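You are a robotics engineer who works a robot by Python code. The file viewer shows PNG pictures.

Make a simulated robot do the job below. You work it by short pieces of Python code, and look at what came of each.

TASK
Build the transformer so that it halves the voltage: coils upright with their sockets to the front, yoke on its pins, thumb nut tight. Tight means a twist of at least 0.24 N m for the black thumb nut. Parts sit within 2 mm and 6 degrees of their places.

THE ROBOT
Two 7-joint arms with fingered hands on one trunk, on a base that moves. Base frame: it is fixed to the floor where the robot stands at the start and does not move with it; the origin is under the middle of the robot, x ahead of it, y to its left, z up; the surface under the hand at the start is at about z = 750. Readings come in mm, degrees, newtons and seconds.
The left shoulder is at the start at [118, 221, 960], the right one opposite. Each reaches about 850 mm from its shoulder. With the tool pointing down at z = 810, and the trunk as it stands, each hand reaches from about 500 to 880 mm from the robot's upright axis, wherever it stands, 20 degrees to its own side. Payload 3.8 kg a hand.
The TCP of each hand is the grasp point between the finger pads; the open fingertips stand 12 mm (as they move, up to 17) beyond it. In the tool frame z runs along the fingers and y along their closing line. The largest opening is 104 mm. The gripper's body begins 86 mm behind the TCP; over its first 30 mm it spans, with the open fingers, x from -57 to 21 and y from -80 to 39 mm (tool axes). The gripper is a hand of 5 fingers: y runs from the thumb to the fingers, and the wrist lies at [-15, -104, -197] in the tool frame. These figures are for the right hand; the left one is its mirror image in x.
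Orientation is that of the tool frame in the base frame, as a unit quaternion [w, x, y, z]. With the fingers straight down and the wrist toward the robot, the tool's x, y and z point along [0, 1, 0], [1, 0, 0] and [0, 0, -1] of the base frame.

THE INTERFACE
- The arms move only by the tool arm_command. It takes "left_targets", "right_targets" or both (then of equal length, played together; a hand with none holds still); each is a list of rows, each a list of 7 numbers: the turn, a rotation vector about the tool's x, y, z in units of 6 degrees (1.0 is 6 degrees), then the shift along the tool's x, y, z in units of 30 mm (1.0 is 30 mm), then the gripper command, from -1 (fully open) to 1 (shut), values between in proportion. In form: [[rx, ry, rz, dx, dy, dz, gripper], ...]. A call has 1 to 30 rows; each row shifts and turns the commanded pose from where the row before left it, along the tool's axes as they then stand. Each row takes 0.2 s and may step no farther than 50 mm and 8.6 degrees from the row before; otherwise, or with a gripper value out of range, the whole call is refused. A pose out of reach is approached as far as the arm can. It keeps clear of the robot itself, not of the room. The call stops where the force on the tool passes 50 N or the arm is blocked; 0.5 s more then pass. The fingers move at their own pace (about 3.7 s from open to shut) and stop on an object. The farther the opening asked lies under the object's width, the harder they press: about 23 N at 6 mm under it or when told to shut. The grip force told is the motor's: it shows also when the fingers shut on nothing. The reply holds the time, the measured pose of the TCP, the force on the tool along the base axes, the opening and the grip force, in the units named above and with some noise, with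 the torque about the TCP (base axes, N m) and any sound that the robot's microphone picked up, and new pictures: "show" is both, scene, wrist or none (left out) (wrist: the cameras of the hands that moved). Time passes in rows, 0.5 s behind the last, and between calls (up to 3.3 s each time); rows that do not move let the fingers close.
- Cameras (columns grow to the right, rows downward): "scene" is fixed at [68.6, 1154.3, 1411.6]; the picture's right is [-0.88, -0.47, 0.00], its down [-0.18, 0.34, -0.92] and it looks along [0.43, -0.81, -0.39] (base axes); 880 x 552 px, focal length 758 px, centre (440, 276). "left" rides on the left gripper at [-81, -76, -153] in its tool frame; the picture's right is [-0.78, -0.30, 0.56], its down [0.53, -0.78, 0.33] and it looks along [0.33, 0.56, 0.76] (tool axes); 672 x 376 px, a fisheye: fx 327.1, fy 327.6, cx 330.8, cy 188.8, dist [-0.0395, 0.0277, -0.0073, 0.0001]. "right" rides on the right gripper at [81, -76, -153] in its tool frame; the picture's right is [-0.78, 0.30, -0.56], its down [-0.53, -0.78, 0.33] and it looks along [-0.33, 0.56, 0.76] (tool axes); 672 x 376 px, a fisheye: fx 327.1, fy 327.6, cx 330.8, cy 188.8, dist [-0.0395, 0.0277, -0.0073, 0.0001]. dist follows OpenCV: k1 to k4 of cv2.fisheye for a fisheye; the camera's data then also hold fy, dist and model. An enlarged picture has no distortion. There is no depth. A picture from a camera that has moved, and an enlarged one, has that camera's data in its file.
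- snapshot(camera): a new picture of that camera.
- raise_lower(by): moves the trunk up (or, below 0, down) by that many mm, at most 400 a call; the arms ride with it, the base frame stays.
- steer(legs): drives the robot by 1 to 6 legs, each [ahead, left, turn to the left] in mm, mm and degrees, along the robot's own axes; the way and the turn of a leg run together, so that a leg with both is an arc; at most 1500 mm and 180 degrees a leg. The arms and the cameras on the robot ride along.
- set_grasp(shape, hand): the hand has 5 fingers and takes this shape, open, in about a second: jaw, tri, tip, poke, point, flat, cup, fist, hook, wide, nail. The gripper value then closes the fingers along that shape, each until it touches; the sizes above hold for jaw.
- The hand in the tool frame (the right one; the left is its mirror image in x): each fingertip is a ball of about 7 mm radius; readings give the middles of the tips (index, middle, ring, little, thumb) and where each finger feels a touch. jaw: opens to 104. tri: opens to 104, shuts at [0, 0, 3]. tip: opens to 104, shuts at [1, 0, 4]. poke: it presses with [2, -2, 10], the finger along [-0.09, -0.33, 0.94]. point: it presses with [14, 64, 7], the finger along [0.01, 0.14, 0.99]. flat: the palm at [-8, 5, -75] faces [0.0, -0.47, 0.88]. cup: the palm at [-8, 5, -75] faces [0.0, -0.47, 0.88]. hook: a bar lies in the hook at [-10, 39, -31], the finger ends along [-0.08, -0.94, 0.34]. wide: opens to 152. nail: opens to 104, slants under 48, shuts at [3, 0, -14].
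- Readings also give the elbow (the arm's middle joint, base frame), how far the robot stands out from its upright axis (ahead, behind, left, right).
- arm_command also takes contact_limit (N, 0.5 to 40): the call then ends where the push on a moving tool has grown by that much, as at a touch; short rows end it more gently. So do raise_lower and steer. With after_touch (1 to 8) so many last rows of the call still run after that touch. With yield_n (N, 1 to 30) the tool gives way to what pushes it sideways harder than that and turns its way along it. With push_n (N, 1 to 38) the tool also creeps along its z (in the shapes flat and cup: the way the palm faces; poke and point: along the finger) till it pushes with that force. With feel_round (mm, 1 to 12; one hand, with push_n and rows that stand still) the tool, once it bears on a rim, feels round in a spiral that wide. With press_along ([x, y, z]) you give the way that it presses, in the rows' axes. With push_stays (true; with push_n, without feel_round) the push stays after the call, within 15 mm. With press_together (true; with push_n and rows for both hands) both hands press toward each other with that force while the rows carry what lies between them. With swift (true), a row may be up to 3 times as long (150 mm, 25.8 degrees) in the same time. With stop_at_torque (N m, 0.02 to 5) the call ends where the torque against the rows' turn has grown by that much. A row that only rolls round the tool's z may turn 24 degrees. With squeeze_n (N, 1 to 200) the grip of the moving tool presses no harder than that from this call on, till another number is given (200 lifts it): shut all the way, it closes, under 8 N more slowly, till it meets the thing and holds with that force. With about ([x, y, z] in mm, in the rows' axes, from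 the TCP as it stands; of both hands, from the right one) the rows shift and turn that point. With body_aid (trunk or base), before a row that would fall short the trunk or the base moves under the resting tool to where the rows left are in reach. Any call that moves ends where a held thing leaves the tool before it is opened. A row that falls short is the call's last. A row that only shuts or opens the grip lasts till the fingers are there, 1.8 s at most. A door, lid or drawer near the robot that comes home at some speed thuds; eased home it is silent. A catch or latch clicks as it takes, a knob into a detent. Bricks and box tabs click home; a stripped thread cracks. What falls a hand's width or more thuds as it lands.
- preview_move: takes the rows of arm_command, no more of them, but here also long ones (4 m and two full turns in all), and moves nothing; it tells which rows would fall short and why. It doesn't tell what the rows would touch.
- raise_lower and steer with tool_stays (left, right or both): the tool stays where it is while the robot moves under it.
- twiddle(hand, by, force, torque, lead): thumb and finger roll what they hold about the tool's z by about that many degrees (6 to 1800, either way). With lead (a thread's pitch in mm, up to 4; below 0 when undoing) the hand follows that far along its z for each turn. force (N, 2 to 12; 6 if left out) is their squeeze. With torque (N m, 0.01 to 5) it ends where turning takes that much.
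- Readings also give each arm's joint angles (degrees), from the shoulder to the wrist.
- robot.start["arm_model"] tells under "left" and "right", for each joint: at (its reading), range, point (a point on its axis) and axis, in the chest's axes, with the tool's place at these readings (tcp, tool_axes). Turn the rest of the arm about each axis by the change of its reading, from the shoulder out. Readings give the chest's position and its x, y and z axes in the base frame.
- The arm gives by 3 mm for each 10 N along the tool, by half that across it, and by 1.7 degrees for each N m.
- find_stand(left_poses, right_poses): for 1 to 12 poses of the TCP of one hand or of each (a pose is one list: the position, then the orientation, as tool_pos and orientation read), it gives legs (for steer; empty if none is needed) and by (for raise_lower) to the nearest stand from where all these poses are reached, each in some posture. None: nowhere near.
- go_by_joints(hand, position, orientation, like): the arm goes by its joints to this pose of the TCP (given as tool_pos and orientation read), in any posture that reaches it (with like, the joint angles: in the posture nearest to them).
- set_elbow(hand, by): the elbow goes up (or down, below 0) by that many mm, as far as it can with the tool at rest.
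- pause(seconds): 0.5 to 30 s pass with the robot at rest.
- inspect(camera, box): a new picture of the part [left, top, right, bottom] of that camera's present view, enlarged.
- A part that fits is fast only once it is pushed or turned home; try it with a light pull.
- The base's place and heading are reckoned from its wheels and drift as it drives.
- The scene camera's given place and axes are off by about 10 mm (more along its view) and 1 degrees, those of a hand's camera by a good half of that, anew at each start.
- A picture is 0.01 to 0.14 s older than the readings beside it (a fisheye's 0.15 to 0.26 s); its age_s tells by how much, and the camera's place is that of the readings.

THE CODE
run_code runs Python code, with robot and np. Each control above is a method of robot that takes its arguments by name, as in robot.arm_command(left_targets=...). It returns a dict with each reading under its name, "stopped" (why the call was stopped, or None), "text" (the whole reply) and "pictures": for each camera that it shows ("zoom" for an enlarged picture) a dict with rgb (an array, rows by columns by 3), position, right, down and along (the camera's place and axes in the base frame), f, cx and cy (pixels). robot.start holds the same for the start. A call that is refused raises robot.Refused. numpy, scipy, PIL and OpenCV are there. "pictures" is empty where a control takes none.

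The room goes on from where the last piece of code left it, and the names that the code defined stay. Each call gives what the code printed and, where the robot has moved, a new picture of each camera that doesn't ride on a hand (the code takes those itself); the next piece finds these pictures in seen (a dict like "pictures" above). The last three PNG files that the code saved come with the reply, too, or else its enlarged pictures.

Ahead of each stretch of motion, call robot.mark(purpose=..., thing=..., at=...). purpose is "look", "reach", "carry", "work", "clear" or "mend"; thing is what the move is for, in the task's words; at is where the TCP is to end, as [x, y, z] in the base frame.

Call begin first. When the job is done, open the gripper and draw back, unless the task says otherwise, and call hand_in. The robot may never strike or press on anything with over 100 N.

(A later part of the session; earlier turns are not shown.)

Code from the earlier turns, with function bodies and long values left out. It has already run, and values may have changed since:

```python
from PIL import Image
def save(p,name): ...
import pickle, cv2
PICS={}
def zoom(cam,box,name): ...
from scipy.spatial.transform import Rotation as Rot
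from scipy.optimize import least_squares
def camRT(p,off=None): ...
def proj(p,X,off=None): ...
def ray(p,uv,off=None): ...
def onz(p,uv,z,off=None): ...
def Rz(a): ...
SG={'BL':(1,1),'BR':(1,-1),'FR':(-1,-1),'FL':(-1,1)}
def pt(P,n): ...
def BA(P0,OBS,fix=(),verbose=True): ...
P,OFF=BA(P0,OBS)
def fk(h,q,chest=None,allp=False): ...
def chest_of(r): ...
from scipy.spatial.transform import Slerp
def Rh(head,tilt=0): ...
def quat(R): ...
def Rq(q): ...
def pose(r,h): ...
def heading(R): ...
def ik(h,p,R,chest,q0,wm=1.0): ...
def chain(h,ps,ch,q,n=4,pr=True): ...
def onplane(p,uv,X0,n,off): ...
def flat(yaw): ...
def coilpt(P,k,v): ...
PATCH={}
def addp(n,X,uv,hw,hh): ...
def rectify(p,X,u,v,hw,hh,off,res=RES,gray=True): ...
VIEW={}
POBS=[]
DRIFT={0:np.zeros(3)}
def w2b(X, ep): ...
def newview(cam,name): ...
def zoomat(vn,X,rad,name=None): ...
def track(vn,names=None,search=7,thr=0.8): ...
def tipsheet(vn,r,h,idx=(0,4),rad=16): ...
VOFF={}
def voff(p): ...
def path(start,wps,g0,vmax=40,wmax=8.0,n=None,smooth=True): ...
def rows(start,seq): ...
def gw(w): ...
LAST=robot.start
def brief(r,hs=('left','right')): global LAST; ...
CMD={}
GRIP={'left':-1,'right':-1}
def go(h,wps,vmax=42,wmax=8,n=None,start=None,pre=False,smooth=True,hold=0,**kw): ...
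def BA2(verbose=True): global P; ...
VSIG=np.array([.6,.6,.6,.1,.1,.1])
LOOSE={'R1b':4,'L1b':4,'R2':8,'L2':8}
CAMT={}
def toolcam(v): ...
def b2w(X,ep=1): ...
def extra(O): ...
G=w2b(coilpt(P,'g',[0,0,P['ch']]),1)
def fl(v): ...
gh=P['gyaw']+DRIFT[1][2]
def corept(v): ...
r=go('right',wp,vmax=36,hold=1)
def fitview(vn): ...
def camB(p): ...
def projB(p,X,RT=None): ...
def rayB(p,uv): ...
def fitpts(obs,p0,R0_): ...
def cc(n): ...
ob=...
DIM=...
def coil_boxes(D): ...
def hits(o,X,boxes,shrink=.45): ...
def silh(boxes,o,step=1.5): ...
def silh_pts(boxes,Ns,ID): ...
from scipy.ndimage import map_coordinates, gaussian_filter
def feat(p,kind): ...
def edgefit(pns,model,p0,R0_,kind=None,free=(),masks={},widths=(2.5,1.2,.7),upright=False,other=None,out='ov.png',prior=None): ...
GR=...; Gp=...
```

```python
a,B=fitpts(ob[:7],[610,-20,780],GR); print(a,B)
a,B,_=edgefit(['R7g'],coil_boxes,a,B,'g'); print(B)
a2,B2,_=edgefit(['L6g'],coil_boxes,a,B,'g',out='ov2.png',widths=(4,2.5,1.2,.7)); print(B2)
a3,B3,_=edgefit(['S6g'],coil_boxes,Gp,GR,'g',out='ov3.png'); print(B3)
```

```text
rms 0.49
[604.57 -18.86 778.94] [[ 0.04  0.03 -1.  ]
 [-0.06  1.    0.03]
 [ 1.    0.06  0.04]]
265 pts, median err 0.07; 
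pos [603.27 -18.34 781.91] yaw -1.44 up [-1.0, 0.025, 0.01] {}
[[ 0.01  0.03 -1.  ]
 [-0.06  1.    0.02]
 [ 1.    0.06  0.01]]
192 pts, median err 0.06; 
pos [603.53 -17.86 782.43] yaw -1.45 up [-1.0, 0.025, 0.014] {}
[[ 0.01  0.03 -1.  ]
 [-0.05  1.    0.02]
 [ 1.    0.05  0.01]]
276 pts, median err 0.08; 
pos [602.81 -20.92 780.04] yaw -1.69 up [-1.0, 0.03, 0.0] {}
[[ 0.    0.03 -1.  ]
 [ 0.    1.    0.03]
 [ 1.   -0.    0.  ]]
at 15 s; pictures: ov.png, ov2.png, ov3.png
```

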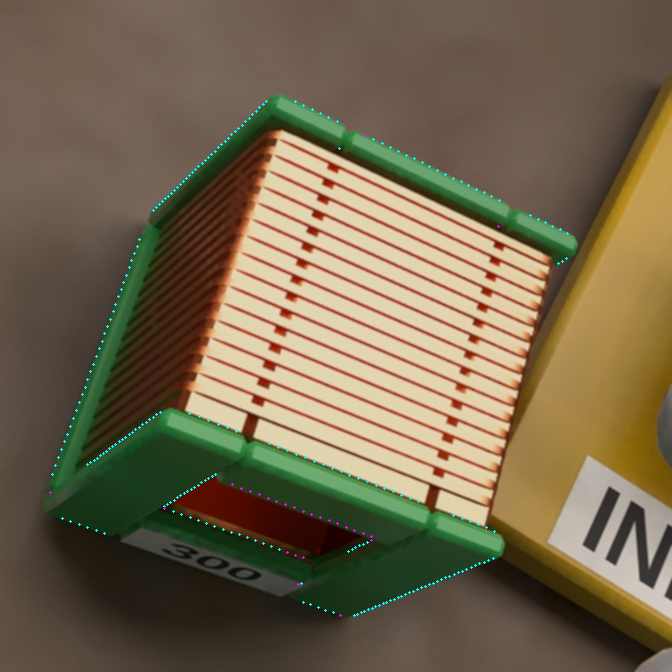

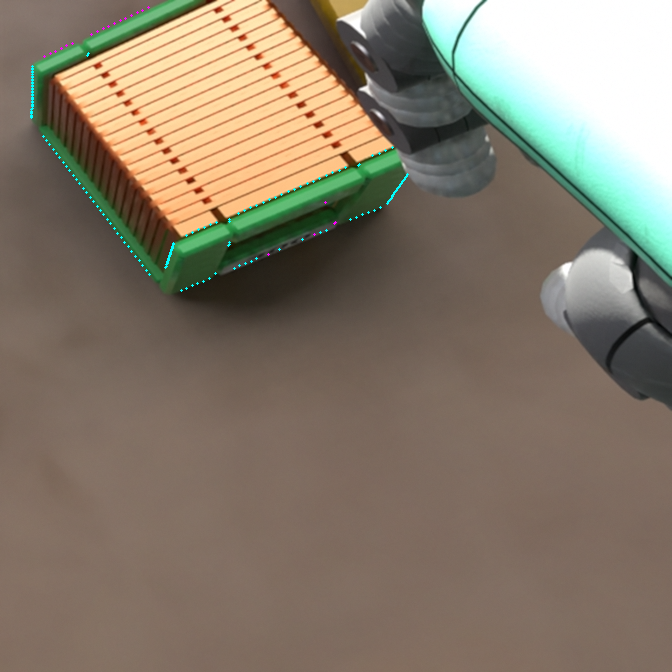

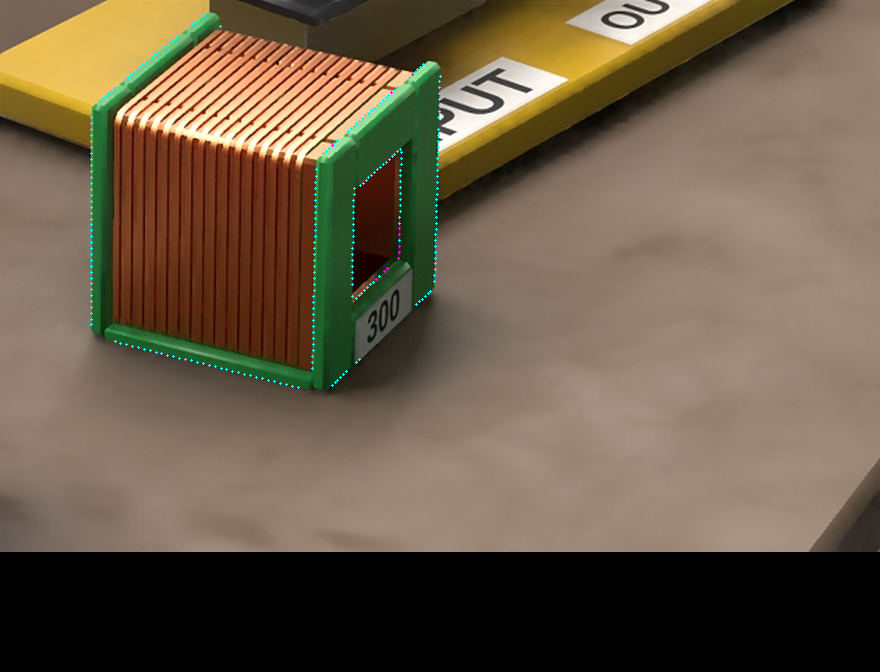

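```python
Gp=np.array([603,-20.5,779.3]); gy=-1.5
def Ry(a): return Rot.from_euler('y',a,degrees=True).as_matrix()
CH=chest_of(LAST)
def chainR(h,ps,q,n=5):
    prev=pose(LAST,h)
    for p_,R in ps:
        sl=Slerp([0,1],Rot.from_matrix([prev[1],R])); p_=np.array(p_,float); mm=99; ee=0
        for s in np.linspace(0,1,n+1)[1:]:
            q,e_,m=ik(h,prev[0]*(1-s)+p_*s,sl(s).as_matrix(),CH,q); mm=min(mm,m); ee=max(ee,e_)
        prev=(p_,R); pts=fk(h,q,CH,True)[2]
        print('  ',p_,q.round(0),round(ee),round(mm),'elbow',pts[3].round(0),'wrist',pts[5].round(0),'cam',(p_+R@CAMT[h][0]).round(0))
    return q
for h,hd,phi,psis in(('right',90,45,(-20,-60)),('right',-90,45,(0,45)),('left',-90,50,(0,25,45))):
    Rp=Rz(gy)@Ry(-phi)@Rh(hd)
    for psi in psis:
        print(h,hd,phi,psi)
        chainR(h,[(Gp-Rp[:,2]*90,Rp),(Gp,Rp),((560,10,781),Rz(psi)@Ry(90-phi)@Rh(hd)),((560,10,860),Rh(psi)),((560,10,785),Rh(psi))],np.array(LAST[h+'_joint angles']))
```

```text
right 90 45 -20
   [539.38 -18.83 842.94] [  84.   52. -105.  135. -164.   44. -172.] 9 0 elbow [ 370. -435. 1080.] wrist [ 416. -118. 1001.] cam [372. -90. 894.]
   [603.  -20.5 779.3] [  83.   45. -108.  116. -164.   31. -172.] 12 0 elbow [ 391. -409. 1068.] wrist [ 484. -119.  942.] cam [436. -92. 830.]
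   [560.  10. 781.] [ 104.   12. -147.   69. -162.  -56.  -69.] 3 0 elbow [ 467. -267. 1139.] wrist [ 665. -139.  910.] cam [582. -79. 946.]
   [560.  10. 860.] [ 118.   11. -120.  114. -115.   79.  -52.] 10 0 elbow [ 456. -254. 1221.] wrist [ 457.   32. 1057.] cam [ 516.  112. 1013.]
   [560.  10. 785.] [  99.   13. -117.  109. -131.   84.  -53.] 0 30 elbow [ 467. -263. 1129.] wrist [457.  32. 982.] cam [516. 112. 938.]
right 90 45 -60
   [539.38 -18.83 842.94] [  84.   52. -105.  135. -164.   44. -172.] 9 0 elbow [ 370. -435. 1080.] wrist [ 416. -118. 1001.] cam [372. -90. 894.]
   [603.  -20.5 779.3] [  83.   45. -108.  116. -164.   31. -172.] 12 0 elbow [ 391. -409. 1068.] wrist [ 484. -119.  942.] cam [436. -92. 830.]
   [560.  10. 781.] [  57.   48.  -78.  102.  -87.   27. -163.] 0 6 elbow [ 344. -418.  999.] wrist [ 545. -172.  910.] cam [520. -72. 946.]
   [560.  10. 860.] [ 117.   -0. -120.   97.  -92.   92.  -27.] 0 17 elbow [ 458. -193. 1216.] wrist [ 495.   93. 1057.] cam [ 592.  116. 1013.]
   [560.  10. 785.] [ 103.   -1. -120.   92. -103.   93.  -25.] 0 22 elbow [ 469. -192. 1146.] wrist [495.  93. 982.] cam [592. 116. 938.]
right -90 45 0
   [539.38 -18.83 842.94] [ 113.  -10. -128.  108. -104.  101.   44.] 0 13 elbow [ 456. -148. 1191.] wrist [392.  89. 972.] cam [ 490.   58. 1008.]
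   [603.  -20.5 779.3] [  97.   -6. -129.   91. -120.  101.   33.] 0 14 elbow [ 464. -169. 1114.] wrist [456.  88. 908.] cam [554.  57. 945.]
   [560.  10. 781.] [  88.  -23. -138.   24.  -56.  115.  -63.] 19 0 elbow [ 430.  -89. 1071.] wrist [670.  99. 947.] cam [725.  86. 832.]
   [560.  10. 860.] [ 117.   19. -121.  120. -125.   70.  -68.] 0 5 elbow [ 451. -293. 1216.] wrist [ 456.   -5. 1057.] cam [ 484.   91. 1013.]
   [560.  10. 785.] [ 100.   20. -119.  114. -140.   73.  -68.] 0 24 elbow [ 460. -297. 1134.] wrist [456.  -5. 982.] cam [484.  91. 938.]
right -90 45 45
   [539.38 -18.83 842.94] [ 113.  -10. -128.  108. -104.  101.   44.] 0 13 elbow [ 456. -148. 1191.] wrist [392.  89. 972.] cam [ 490.   58. 1008.]
   [603.  -20.5 779.3] [  97.   -6. -129.   91. -120.  101.   33.] 0 14 elbow [ 464. -169. 1114.] wrist [456.  88. 908.] cam [554.  57. 945.]
   [560.  10. 781.] [  86.  -23. -121.   42. -102.  115.  -85.] 0 0 elbow [ 426.  -84. 1067.] wrist [577. 175. 931.] cam [623. 181. 832.]
   [560.  10. 860.] [ 111.   36. -117.  120. -124.   42. -123.] 0 11 elbow [ 425. -372. 1179.] wrist [ 497.  -74. 1057.] cam [ 449.   14. 1013.]
   [560.  10. 785.] [  87.   38. -106.  115. -137.   46. -129.] 0 25 elbow [ 418. -378. 1083.] wrist [497. -74. 982.] cam [449.  14. 938.]
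left -90 50 0
   [534.08 -18.7  837.15] [ 62.  47. -90. 133.   4. -48.  -1.] 0 0 elbow [ 353.  414. 1009.] wrist [395.  89. 975.] cam [367.  62. 873.]
   [603.  -20.5 779.3] [ 51.  41. -79. 114.   9. -35. -15.] 0 15 elbow [342. 389. 966.] wrist [464.  88. 918.] cam [436.  60. 816.]
   [560.  10. 781.] [ 74.  19. -85.  56. 125. -82. -50.] 0 32 elbow [ 436.  287. 1021.] wrist [698. 115. 922.] cam [596.  86. 950.]
   [560.  10. 860.] [ 87.  32. -94. 123.  39. -88.  93.] 0 21 elbow [ 432.  352. 1083.] wrist [ 456.   25. 1057.] cam [ 484.  -71. 1013.]
   [560.  10. 785.] [  86.   30. -106.  117.   32.  -79.  100.] 0 22 elbow [ 436.  340. 1075.] wrist [456.  25. 982.] cam [484. -71. 938.]
left -90 50 25
   [534.08 -18.7  837.15] [ 62.  47. -90. 133.   4. -48.  -1.] 0 0 elbow [ 353.  414. 1009.] wrist [395.  89. 975.] cam [367.  62. 873.]
   [603.  -20.5 779.3] [ 51.  41. -79. 114.   9. -35. -15.] 0 15 elbow [342. 389. 966.] wrist [464.  88. 918.] cam [436.  60. 816.]
   [560.  10. 781.] [ 60.  33. -69.  79. 111. -64. -26.] 0 31 elbow [384. 359. 985.] wrist [641. 163. 922.] cam [561.  94. 950.]
   [560.  10. 860.] [ 102.   20. -107.  116.   55.  -95.  124.] 0 20 elbow [ 459.  296. 1147.] wrist [ 459.  -21. 1057.] cam [ 525.  -96. 1013.]
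   [560.  10. 785.] [  98.   16. -117.  110.   49.  -87.  129.] 0 27 elbow [ 464.  276. 1125.] wrist [459. -21. 982.] cam [525. -96. 938.]
left -90 50 45
   [534.08 -18.7  837.15] [ 62.  47. -90. 133.   4. -48.  -1.] 0 0 elbow [ 353.  414. 1009.] wrist [395.  89. 975.] cam [367.  62. 873.]
   [603.  -20.5 779.3] [ 51.  41. -79. 114.   9. -35. -15.] 0 15 elbow [342. 389. 966.] wrist [464.  88. 918.] cam [436.  60. 816.]
   [560.  10. 781.] [ 50.  42. -64.  95.  98. -48.  -4.] 0 30 elbow [341. 398. 974.] wrist [584. 182. 922.] cam [532.  89. 950.]
   [560.  10. 860.] [ 107.   12. -110.  108.   68.  -99.  141.] 0 15 elbow [ 466.  256. 1169.] wrist [ 476.  -53. 1057.] cam [ 564. -101. 1013.]
   [560.  10. 785.] [ 102.    8. -119.  102.   64.  -91.  145.] 0 23 elbow [ 469.  235. 1141.] wrist [476. -53. 982.] cam [ 564. -101.  938.]
at 15 s; pictures: none, as the robot has not moved
```

```python
def go2(plan,n,pre=False,**kw):
    """plan: hand -> (waypoints, first row, rows)"""
    a={}; ends={}
    for h,(wps,i0,k) in plan.items():
        st=CMD.get(h) or pose(LAST,h); seq=[(st[0],st[1],GRIP[h])]*i0+path(st,wps,GRIP[h],n=k); seq+=[seq[-1]]*(n-len(seq))
        a[h+'_targets']=rows(st,seq); ends[h]=seq[-1]
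    if pre:
        print({k:(round(max(np.linalg.norm(x[3:6])*30 for x in v)),round(max(np.linalg.norm(x[:3])*6 for x in v),1)) for k,v in a.items()}); t=robot.preview_move(**a)['text']; print(t); return t
    r=robot.arm_command(**a,**kw)
    for h,e_ in ends.items(): GRIP[h]=e_[2]; CMD[h]=None if r['stopped'] else e_[:2]
    brief(r); return r
phi=52; Rp=Rz(gy)@Ry(-phi)@Rh(-90)
inh=np.array([5,0,3.])          # the coil's middle in the tool frame
Tg=Gp-Rp@inh; Tpre=Tg+[-52,1,58]
CMD['right']=(np.array([537.8,-29.7,925]),pose(LAST,'right')[1]); CMD['left']=(np.array([575.9,149.9,1209.1]),Rh(0)); GRIP['right']=gw(22)
plan={'right':([((565,-385,925),Rh(10),gw(80))],0,11),'left':([(Tpre,Rp,gw(77))],1,15)}
t=go2(plan,17,pre=True)
if t.startswith('every row'):
    robot.mark(purpose="mend",thing="coil (300 turns)",at=fl(Tpre))
    r=go2(plan,17); print(Tpre,r['left_fingertips'],r.get('sound'))
    newview('left','L8'); newview('right','R8'); Image.fromarray(np.vstack([VIEW['L8']['rgb'],VIEW['R8']['rgb']])).save('a.png')
    zoomat('L8',Gp,55,'L8g'); zoomat('S0',Gp+[-20,0,20],80,'S8g')
```

```text
{'right_targets': (39, np.float64(2.4)), 'left_targets': (31, np.float64(7.8))}
every row is in reach
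left fingertips at the last pose, as now bent (base frame): [[543.0, -75.0, 829.0], [554.0, -77.0, 842.0], [561.0, -78.0, 857.0], [556.0, -75.0, 881.0], [549.0, 42.0, 834.0]]
right fingertips at the last pose, as now bent (base frame): [[575.0, -374.0, 918.0], [577.0, -392.0, 919.0], [563.0, -411.0, 979.0], [564.0, -422.0, 985.0], [554.0, -387.0, 920.0]]
t 18.8 stopped: None
left [545.5 -19.  834.4] head -91.5 z [0.784, -0.021, -0.62] F [-0.1, 0.4, 0.1] M [-0.01, -0.01, -0.02] w 78.2 gf 0.2 q [75.9, 45.3, -103.6, 131.0, -1.1, -46.2, 10.9]
right [ 566.5 -383.7  922.7] head 10.0 z [-0.0, 0.003, -1.0] F [-0.7, -0.8, 0.4] M [0.0, 0.02, 0.02] w 82.0 gf 0.0 q [97.2, 100.8, -92.1, 122.6, -100.8, 50.9, -164.5]
   left joints allow a turn about the tool's z of : [230.0, -180.0]
   right joints allow a turn about the tool's z of : [340.0, 0.0]
[545.56 -19.36 835.21] [[-6.5, 45.3, 3.8], [11.3, 45.4, 4.4], [26.6, 46.3, -0.7], [43.2, 46.1, -13.4], [0.4, -46.0, 3.7]] None
at 19 s; pictures: scene, a.png, L8g.png, S8g.png
```

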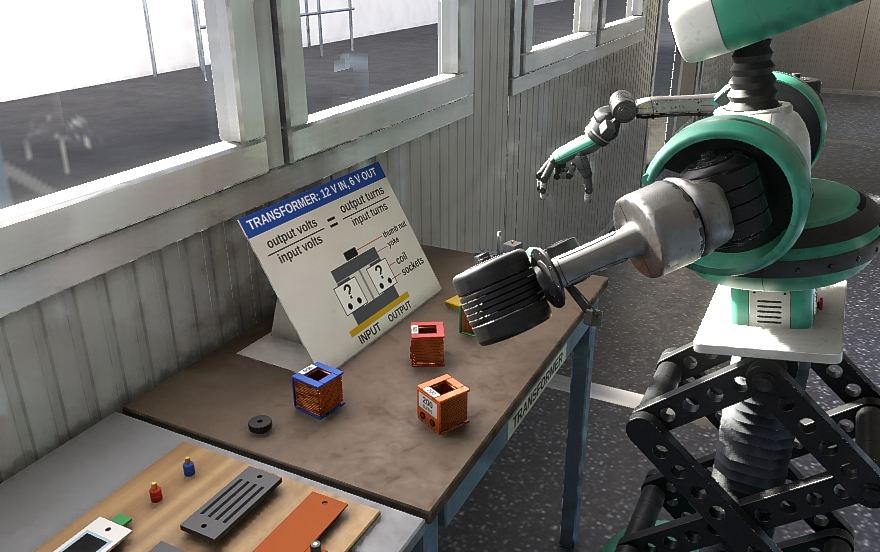

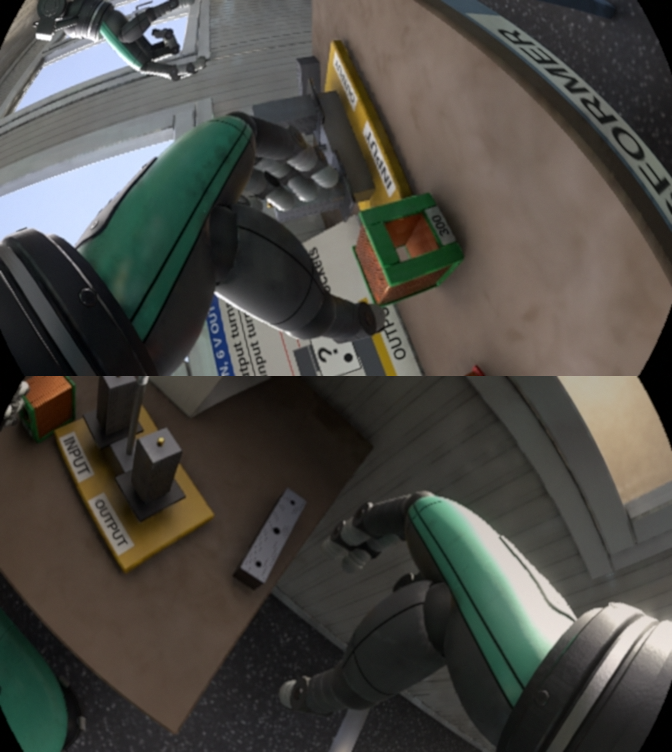

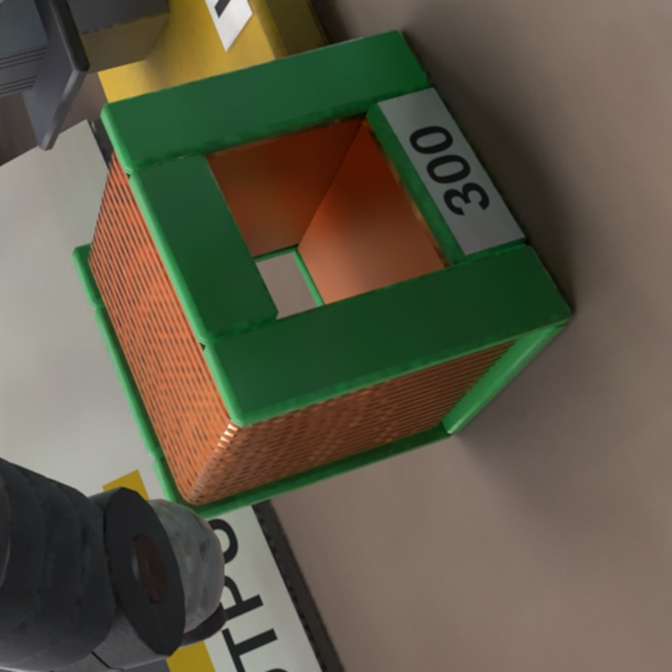

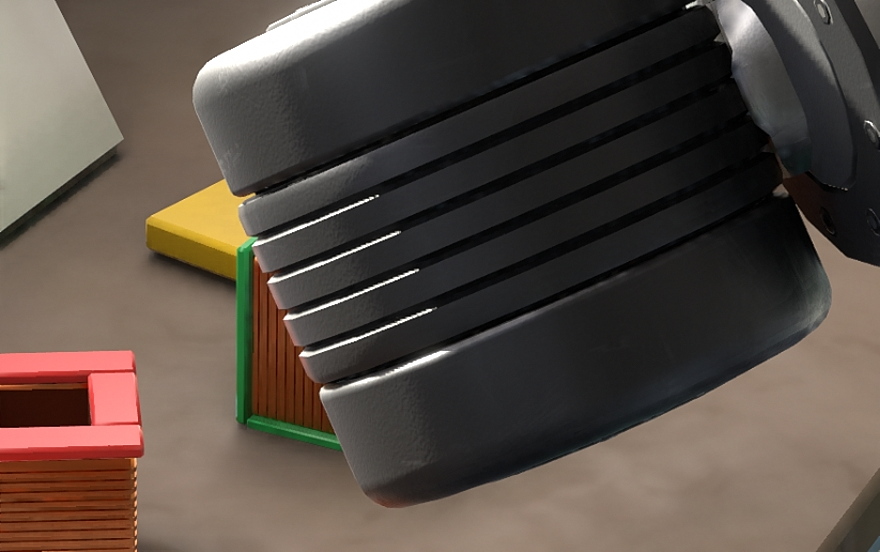

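```python
track('L8',['in','out','sOUT'],search=9); track('R8',['in','out','yk-1','yk0','yk1'])
LOOSE['L6']=2; POBS[:]=[o for o in POBS if o[0]['view']!='R6' and not(o[0]['view'] in('R1b',) and o[1]=='yk0')]
BA2()
a,B,_=edgefit(['L8g'],coil_boxes,Gp,Rz(gy)@Ry(-90),'g',widths=(4,2.5,1.2,.7)); print(B); print(toolcam(VIEW['L8'])[0])
zoomat('R8',corept([0,-30,75]),85,'R8core'); zoomat('R8',w2b(pt(P,'yh.0'),1)-[0,0,12],62,'R8yoke');
```

```text
L8 {'in': '2.9,1.6(0.97)', 'out': '4.1,2.2(0.97)', 'sOUT': 'x0.68'}
R8 {'in': '0.2,0.1(0.99)', 'out': '0.2,0.1(0.99)', 'yk-1': '-0.2,0.6(0.99)', 'yk0': 'x0.99', 'yk1': 'x0.91'}
L0 55 rms 0.42 worst yh.1 0.64 [-0.12 -0.08  0.29 -0.01 -0.05  0.05]
L1b 16 rms 0.20 worst bu.t.BL 0.73 [-0.24  1.89 -4.69  0.33  0.18 -0.33]
L2 10 rms 0.03 worst ssock 0.04 [ 0.88  4.96 -4.98  0.05 -0.03  0.05]
L3 9 rms 0.03 worst yk-1 0.05 [ 0.26 -0.19  0.14 -0.03  0.   -0.01]
L6 6 rms 0.02 worst labbu 0.04 [-1.24 -0.4  -0.11  0.09  0.11 -0.12]
L8 2 rms 0.03 worst in 0.04 [ 0.3   0.49 -0.08 -0.05  0.05  0.04]
R0 50 rms 0.56 worst pin.i 0.68 [-0.35  0.27  0.66  0.02 -0.02 -0.05]
R1b 11 rms 0.03 worst sIN 0.05 [ 0.91  2.38 -3.31  0.08  0.08 -0.04]
R2 8 rms 0.03 worst labr 0.05 [-1.63  5.31 -3.33  0.16  0.02  0.08]
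R3 7 rms 0.06 worst labg 0.12 [ 0.17 -0.78 -0.21 -0.01 -0.04  0.06]
R4 10 rms 0.31 worst g.t.FL 0.79 [ 1.06  0.46  0.   -0.06  0.1  -0.05]
R7 5 rms 0.05 worst labr 0.08 [-0.04  0.23 -0.33 -0.04  0.04  0.02]
R8 3 rms 0.02 worst yk-1 0.03 [-0.21  0.01  0.21 -0.01 -0.02  0.01]
S0 57 rms 0.49 worst yh.-1 0.97 None
{'zt': 751.0, 'cx': 631.8, 'cy': -169.7, 'cyaw': -13.4, 'd': 48.1, 'leg': 14.0, 'zleg': 109.9, 'zpin': 115.8, 'zrod': 149.1, 'sh': 27.1, 'zsh': 43.7, 'bx': 58.8, 'by': 98.9, 'bx0': 0.2, 'zb': 11.5, 'rx': 641.9, 'ry': 119.0, 'ryaw': -150.0, 'gx': 531.3, 'gy': 139.9, 'gyaw': -11.3, 'ox': 528.7, 'oy': 277.4, 'oyaw': -115.9, 'ca': 28.7, 'cb': 28.6, 'ch': 58.6, 'yx': 695.8, 'yy': -345.1, 'yyaw': -81.2, 'yh': 28.4, 'nx': 767.0, 'ny': 425.9, 'nh': 14.4, 'bux': 723.3, 'buy': 331.9, 'buyaw': 170.9}
{'scene': array([-5.04, -9.98, -8.59, -0.63,  0.28,  0.52]), 'left': array([-6.23,  3.68,  6.83, -0.52,  0.18,  0.46]), 'right': array([ 3.79,  2.43,  0.59, -0.8 ,  0.45, -0.02])} {0: array([0., 0., 0.]), 1: array([-2.09,  0.48,  0.09])}
sd zt,cx,cy [0.82 0.86 0.81] L [0.67 0.66 0.88 0.1  0.08 0.09] R [0.6  0.53 0.96 0.08 0.08 0.09]
300 pts, median err 0.08; 
pos [602.44 -23.01 779.52] yaw -1.63 up [-1.0, 0.028, 0.003] {}
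[[ 0.    0.03 -1.  ]
 [ 0.    1.    0.03]
 [ 1.   -0.    0.  ]]
[544.34 -18.97 834.92]
at 19 s; pictures: ov.png, R8core.png, R8yoke.png
```

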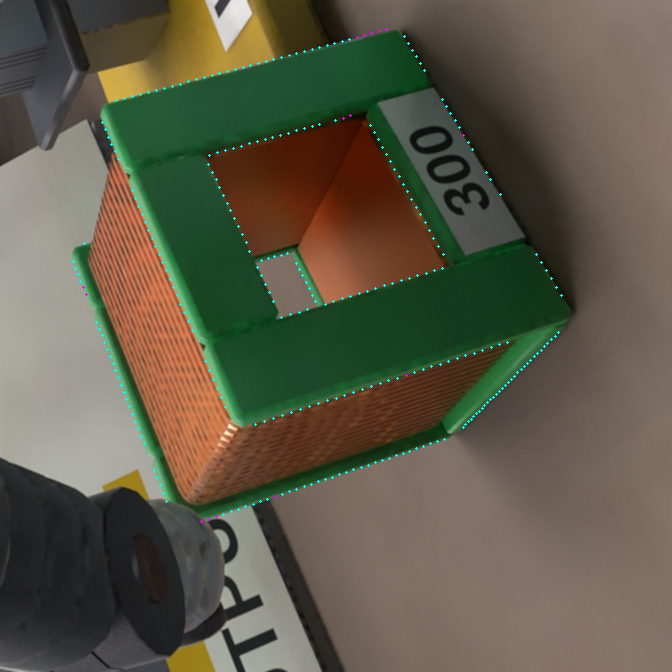

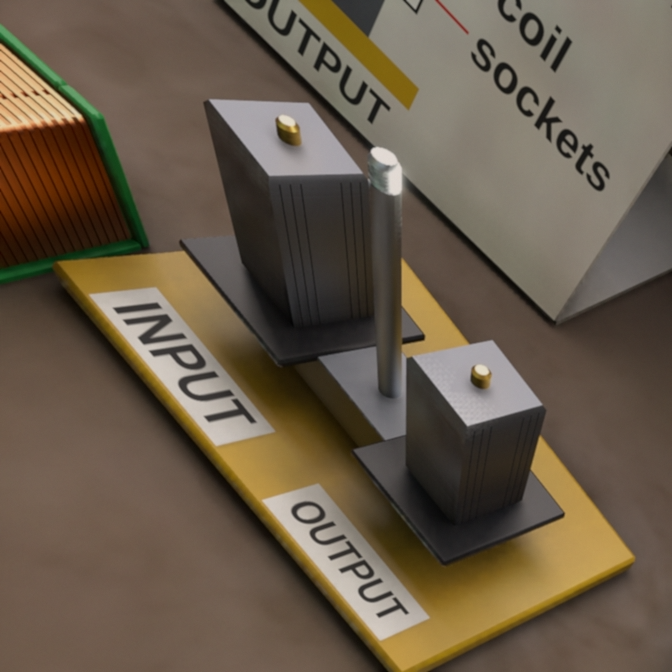

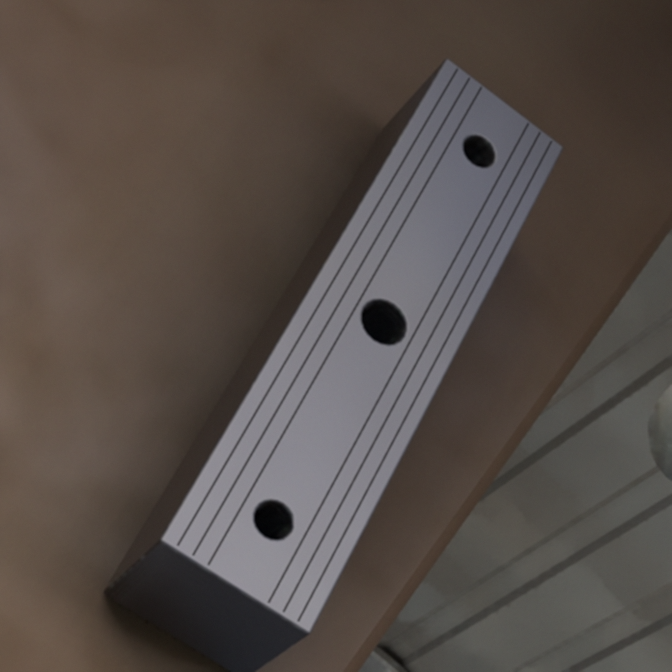

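```python
Gp=np.array([602.5,-22.6,779.4]); Tg=Gp-Rp@inh
robot.mark(purpose="mend",thing="coil (300 turns)",at=fl(Tg))
r=go('left',[(Tg,Rp,gw(76))],n=7)
def hand(r,h): print('  tips',r[h+'_fingertips'],'\n  touch',r.get(h+'_touch'),'mean F',r.get(h+'_mean force'))
def brief(r,hs=('left','right')):
    global LAST
    LAST={**LAST,**r}
    print('t',r.get('time'),'stopped:',r['stopped'])
    for h in hs:
        if h+'_tool_pos' in r:
            p,R=pose(r,h); print(h,p,'head %.1f'%heading(R),'z',R[:,2].round(3).tolist(),'F',r[h+'_contact_force'],'M',r[h+'_moment'],'w',r[h+'_gripper_width'],'gf',r[h+'_finger_force'],'q',r[h+'_joint angles']); hand(r,h)
    for k in r:
        if k not in robot.start and not k.endswith(('_touch','mean force')): print('  ',k,':',r[k])
if not r['stopped'] and np.linalg.norm(r['left_contact_force'])<3:
    r=robot.arm_command(left_targets=[[0,0,0,0,0,0,1]]*2,squeeze_n=15); GRIP['left']=1; brief(r,('left',))
    newview('left','L9'); zoomat('L9',Gp,55,'L9g')
    r=go('left',[(Tg+[-2,2,7],Rp,1)],n=3,hold=3)
    newview('left','L10'); zoomat('L10',Gp+[0,0,7],55,'L10g')
```

```text
t 20.6 stopped: None
left [596.2 -20.7 778.4] head -91.7 z [0.786, -0.024, -0.618] F [0.1, 0.5, 2.3] M [-0.05, 0.02, 0.05] w 77.2 gf 0.0 q [72.2, 40.6, -103.4, 115.5, -5.9, -36.0, 13.7]
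   left_touch : [[-8.8, 48.7, 11.9], None, None, None, None]
   left joints allow a turn about the tool's z of : [230.0, -170.0]
t 22.7 stopped: None
left [597.6 -20.7 776.9] head -91.5 z [0.787, -0.019, -0.616] F [0.0, 0.0, 0.3] M [0.08, 0.05, 0.01] w 46.6 gf 15.2 q [72.3, 40.6, -103.5, 115.4, -5.8, -36.0, 13.6]
  tips [[-5.2, 31.7, 3.8], [11.0, 31.1, 3.9], [26.1, 30.9, -0.2], [42.9, 27.8, -11.4], [0.8, -31.7, 2.5]] 
  touch [[-5.9, 25.1, 4.3], [10.8, 25.6, 3.8], [27.6, 26.8, -0.4], None, [0.1, -27.1, 3.6]] mean F [-0.05, -0.66, 1.39]
   left joints allow a turn about the tool's z of : [230.0, -170.0]
t 24.2 stopped: None
left [595.2 -19.1 784.5] head -91.5 z [0.786, -0.019, -0.618] F [0.3, 0.4, -4.7] M [0.04, 0.04, 0.01] w 46.2 gf 15.8 q [73.2, 41.3, -103.5, 116.6, -4.6, -36.3, 13.1]
  tips [[-5.2, 31.7, 3.8], [11.0, 31.1, 3.9], [26.9, 29.7, -0.4], [42.9, 27.8, -11.4], [-1.0, -32.3, 2.7]] 
  touch [[-6.1, 26.5, 4.5], [11.2, 25.8, 4.1], [27.4, 25.6, -0.3], None, [-1.3, -27.0, 3.1]] mean F [0.14, -0.2, -3.92]
   left joints allow a turn about the tool's z of : [230.0, -170.0]
at 24 s; pictures: scene, L9g.png, L10g.png
```

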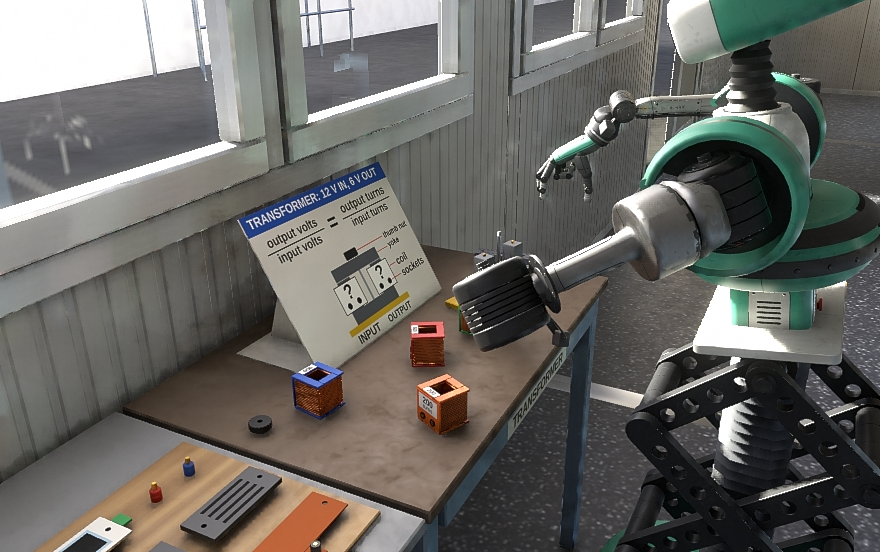

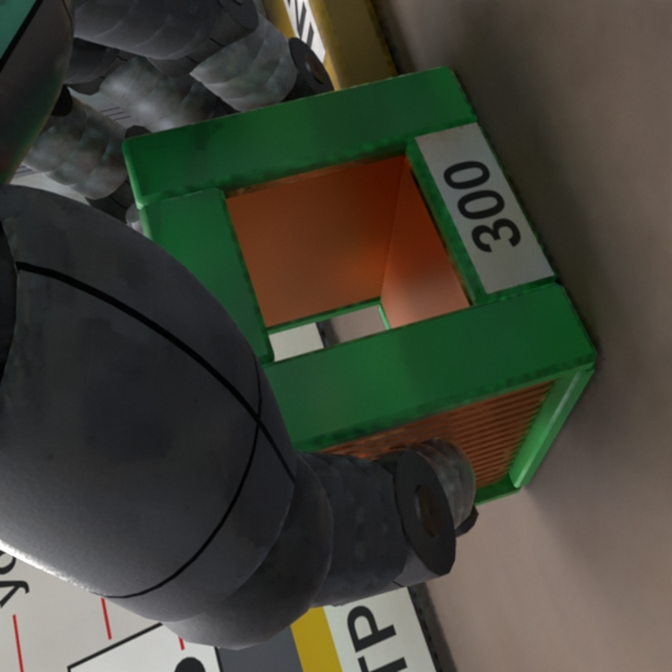

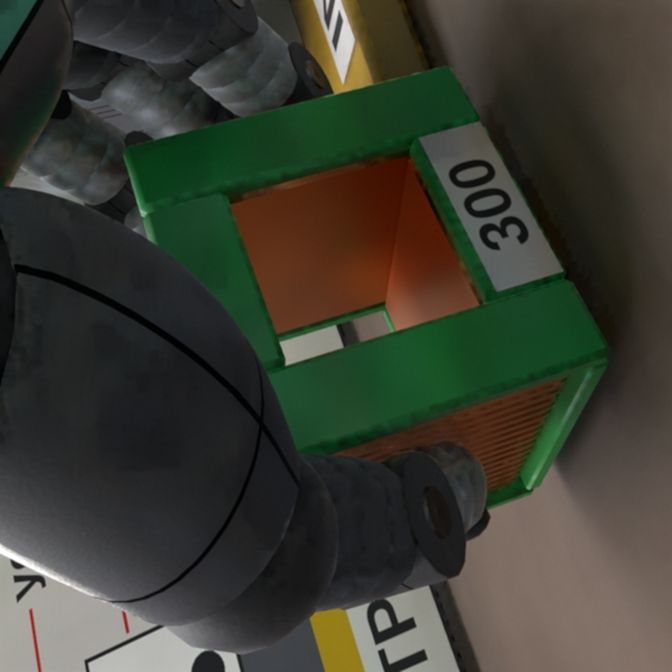

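```python
def toolof(p):
    """tool pose that goes with this picture's (corrected) camera pose"""
    R,t=camB(p); o=OFF[p['cam']]; c,Rc=CAMT[p['cam']]
    Rn=R@Rot.from_rotvec(np.radians(o[3:])).as_matrix().T; tn=t-Rn@o[:3]; Rt=Rn@Rc.T; return tn-Rt@c,Rt
def inhand(pn,a,B):
    tp,Rt=toolof(PICS[pn]); return Rt.T@(a-tp),Rt.T@B
newview('left','L11'); zoomat('L11',Gp+[0,0,7],55,'L11g')
ref=None
for pn,dz in(('L9g',[0,1,0]),('L10g',[-2,3,6]),('L11g',[-2,3,6])):
    a,B,_=edgefit([pn],coil_boxes,Gp+dz,Rz(gy)@Ry(-90),'g',widths=(4,2.5,1.2,.7)); ih=inhand(pn,a,B); ref=ref or ih
    print('in hand',ih[0],np.degrees(Rot.from_matrix(ih[1]@ref[1].T).as_rotvec()))
```

```text
226 pts, median err 0.08; 
pos [603.22 -20.13 779.72] yaw -0.86 up [-1.0, 0.015, 0.006] {}
in hand [6.15 0.68 3.7 ] [0. 0. 0.]
225 pts, median err 0.09; 
pos [602.77 -18.55 785.93] yaw 0.07 up [-1.0, -0.001, 0.006] {}
in hand [5.34 0.13 4.05] [-0.35  0.06 -1.86]
224 pts, median err 0.09; 
pos [602.75 -18.55 785.94] yaw 0.07 up [-1.0, -0.001, 0.006] {}
in hand [5.33 0.12 4.03] [-0.36  0.07 -1.87]
at 24 s; pictures: L11g.png, ov.png
```

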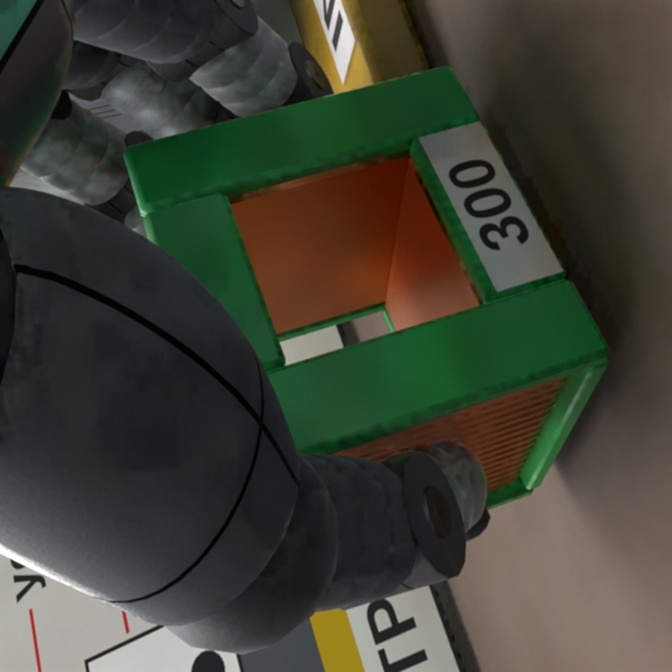

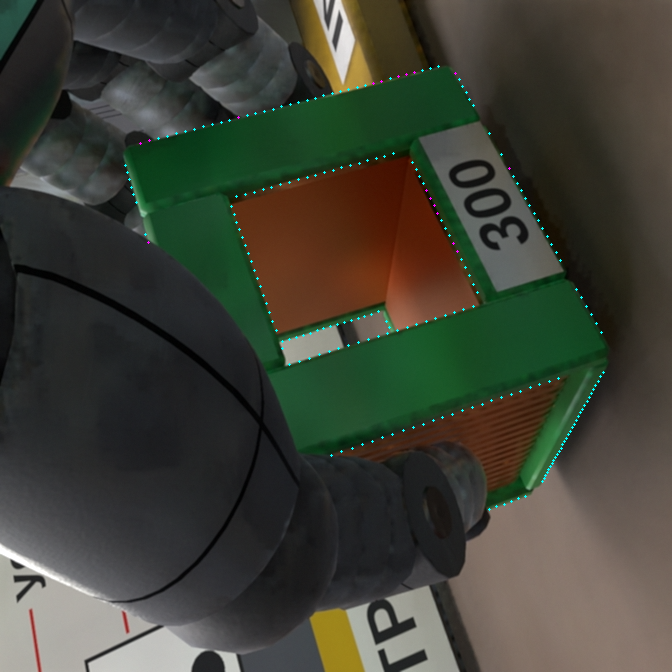

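```python
def toolfor(pc,Rc,ih): Rt=Rc@ih[1].T; return np.array(pc,float)-Rt@ih[0],Rt
ihm=(np.array([6.3,.3,4.1]),ref[1])   # the hold without side load
psi=14
wp=[(*toolfor([578,-3,797],Rz(3)@Ry(-66),ihm),1),(*toolfor([548,11,798],Rz(10)@Ry(-26),ihm),1),(*toolfor([536,15,785],Rz(psi),ihm),1)]
go('left',wp,n=18,pre=True)
robot.mark(purpose="mend",thing="coil (300 turns)",at=fl(wp[-1][0]))
r=go('left',wp,n=18)
newview('left','L12'); zoomat('L12',[536,15,785],55,'L12g'); zoomat('S0',[560,25,800],80,'S12g')
a,B,_=edgefit(['L12g'],coil_boxes,[536,15,785],Rz(psi),'g',widths=(4,2.5,1.2,.7)); ih=inhand('L12g',a,B)
print('in hand',ih[0],np.degrees(Rot.from_matrix(ih[1]@ref[1].T).as_rotvec()))
```

```text
18 rows every row is in reach
left fingertips at the last pose, as now bent (base frame): [[534.0, -15.0, 793.0], [547.0, -11.0, 783.0], [562.0, -7.0, 776.0], [581.0, 0.0, 776.0], [524.0, 48.0, 790.0]]
t 28.2 stopped: None
left [534.6  17.3 792.1] head -76.2 z [-0.594, -0.152, -0.79] F [0.4, 0.3, -5.6] M [0.02, 0.02, -0.04] w 44.6 gf 14.8 q [83.4, 34.7, -101.9, 81.5, 136.8, -57.4, -41.2]
  tips [[-5.2, 31.7, 3.8], [11.0, 31.1, 3.9], [28.6, 30.5, 1.0], [42.9, 27.8, -11.4], [-0.3, -31.9, 2.5]] 
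  touch [[-6.0, 26.6, 3.2], [10.4, 25.7, 3.8], [27.7, 26.0, 0.6], None, [0.3, -26.5, 3.0]] mean F None
   left joints allow a turn about the tool's z of : [70.0, -190.0]
214 pts, median err 0.05; 
pos [536.46  18.09 784.45] yaw 13.68 up [-0.009, -0.006, 1.0] {}
in hand [6.76 0.25 4.35] [0.14 0.47 0.33]
at 28 s; pictures: scene, L12g.png, S12g.png, ov.png
```

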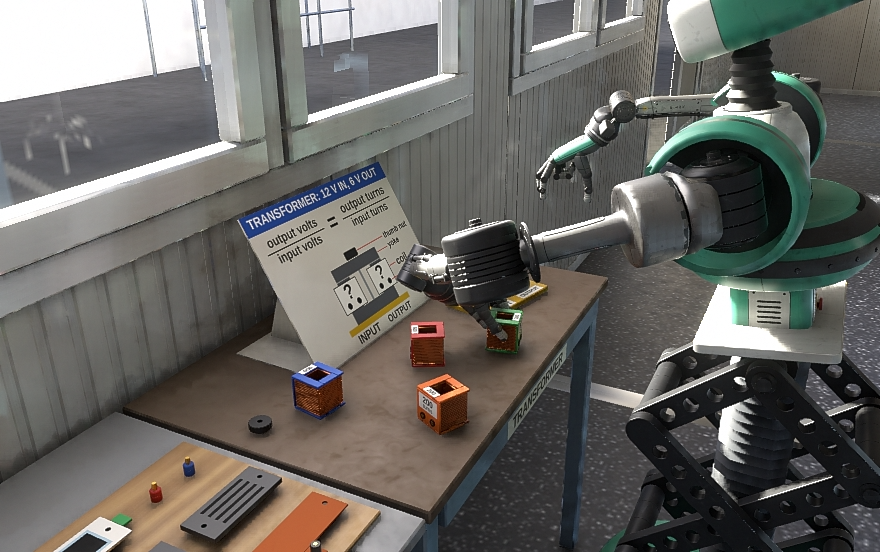

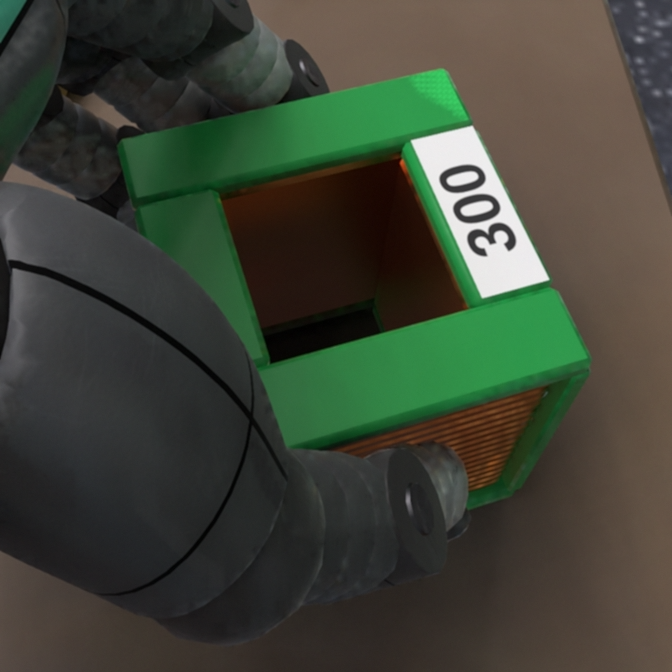

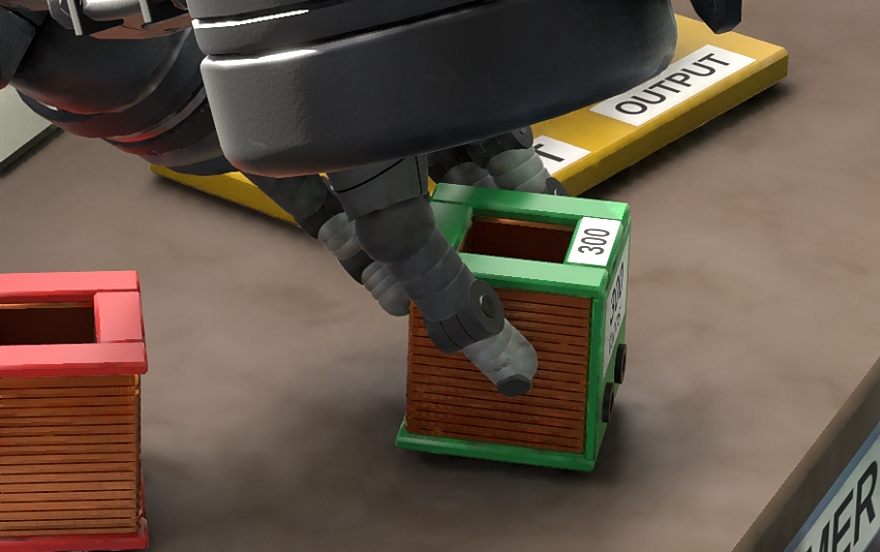

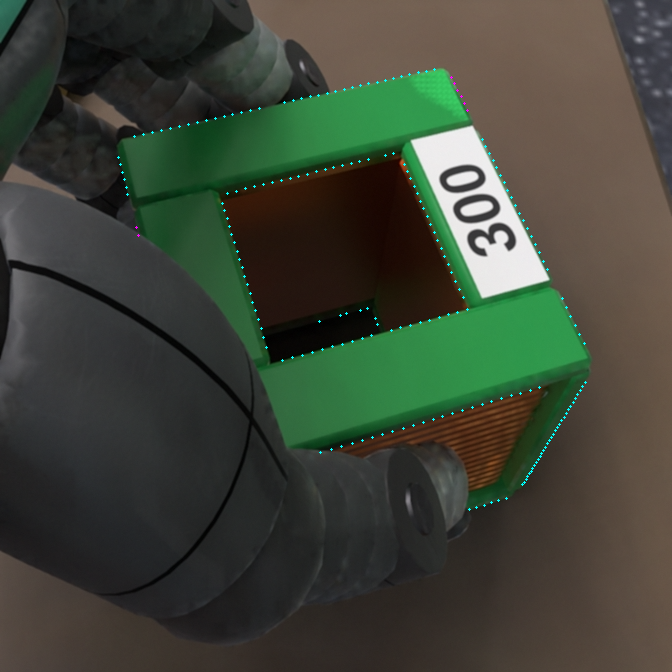

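```python
p_,R_=CMD['left']
robot.mark(purpose="mend",thing="coil (300 turns)",at=fl(p_-[0,0,6]))
r=go('left',[(p_-[0,0,6],R_,1)],n=3,hold=1)
assert r['left_contact_force'][2]>-2.2
r=robot.arm_command(left_targets=[[0,0,0,0,0,0,gw(76)]]); GRIP['left']=gw(76); brief(r,('left',))
Rc_=w2b(coilpt(P,'r',[0,0,0]),1); Rc_[2]=780.2; rh=P['ryaw']+DRIFT[1][2]
Tr=Rc_-Rh(rh)@np.array([5,0,8.]); print(Tr)
p_,R_=CMD['left']; CMD['left']=(p_+[0,2,0],R_)
wp=[(p_+[14,5,42],R_,gw(78)),(Tr+[-30,-35,75],Rz(-50)@Ry(10)@Rh(-85),gw(80)),(Tr+[0,0,58],Rh(rh),gw(80))]
go('left',wp,pre=True)
```

```text
t 29.0 stopped: None
left [534.1  16.4 787.6] head -76.1 z [-0.592, -0.153, -0.792] F [-0.8, -0.1, 0.2] M [-0.03, 0.01, -0.04] w 44.6 gf 15.5 q [82.7, 34.4, -101.7, 80.9, 136.7, -57.3, -41.7]
  tips [[-5.8, 29.5, 4.4], [11.0, 31.1, 3.9], [28.6, 30.5, 1.0], [42.9, 27.8, -11.4], [-0.3, -31.9, 2.5]] 
  touch [[-5.6, 25.1, 4.2], [10.7, 26.2, 4.4], [28.0, 25.9, 0.7], None, [-0.3, -26.1, 2.4]] mean F None
   left joints allow a turn about the tool's z of : [60.0, -190.0]
t 30.8 stopped: None
left [534.3  16.4 787.4] head -76.1 z [-0.592, -0.15, -0.792] F [0.1, -0.8, -0.1] M [0.0, -0.01, 0.02] w 78.7 gf 0.0 q [82.7, 34.3, -101.8, 80.9, 136.5, -57.2, -41.6]
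  tips [[-5.5, 44.7, 4.0], [10.8, 44.7, 4.3], [28.5, 46.1, 0.9], [42.8, 44.6, -12.9], [-0.2, -46.2, 3.0]] 
  touch None mean F [-0.32, -0.12, 0.07]
   left joints allow a turn about the tool's z of : [60.0, -190.0]
[637.08 123.82 788.2 ]
14 rows every row is in reach
left fingertips at the last pose, as now bent (base frame): [[595.0, 107.0, 843.0], [604.0, 92.0, 843.0], [612.0, 77.0, 846.0], [620.0, 64.0, 860.0], [677.0, 147.0, 844.0]]
at 31 s; pictures: scene
```

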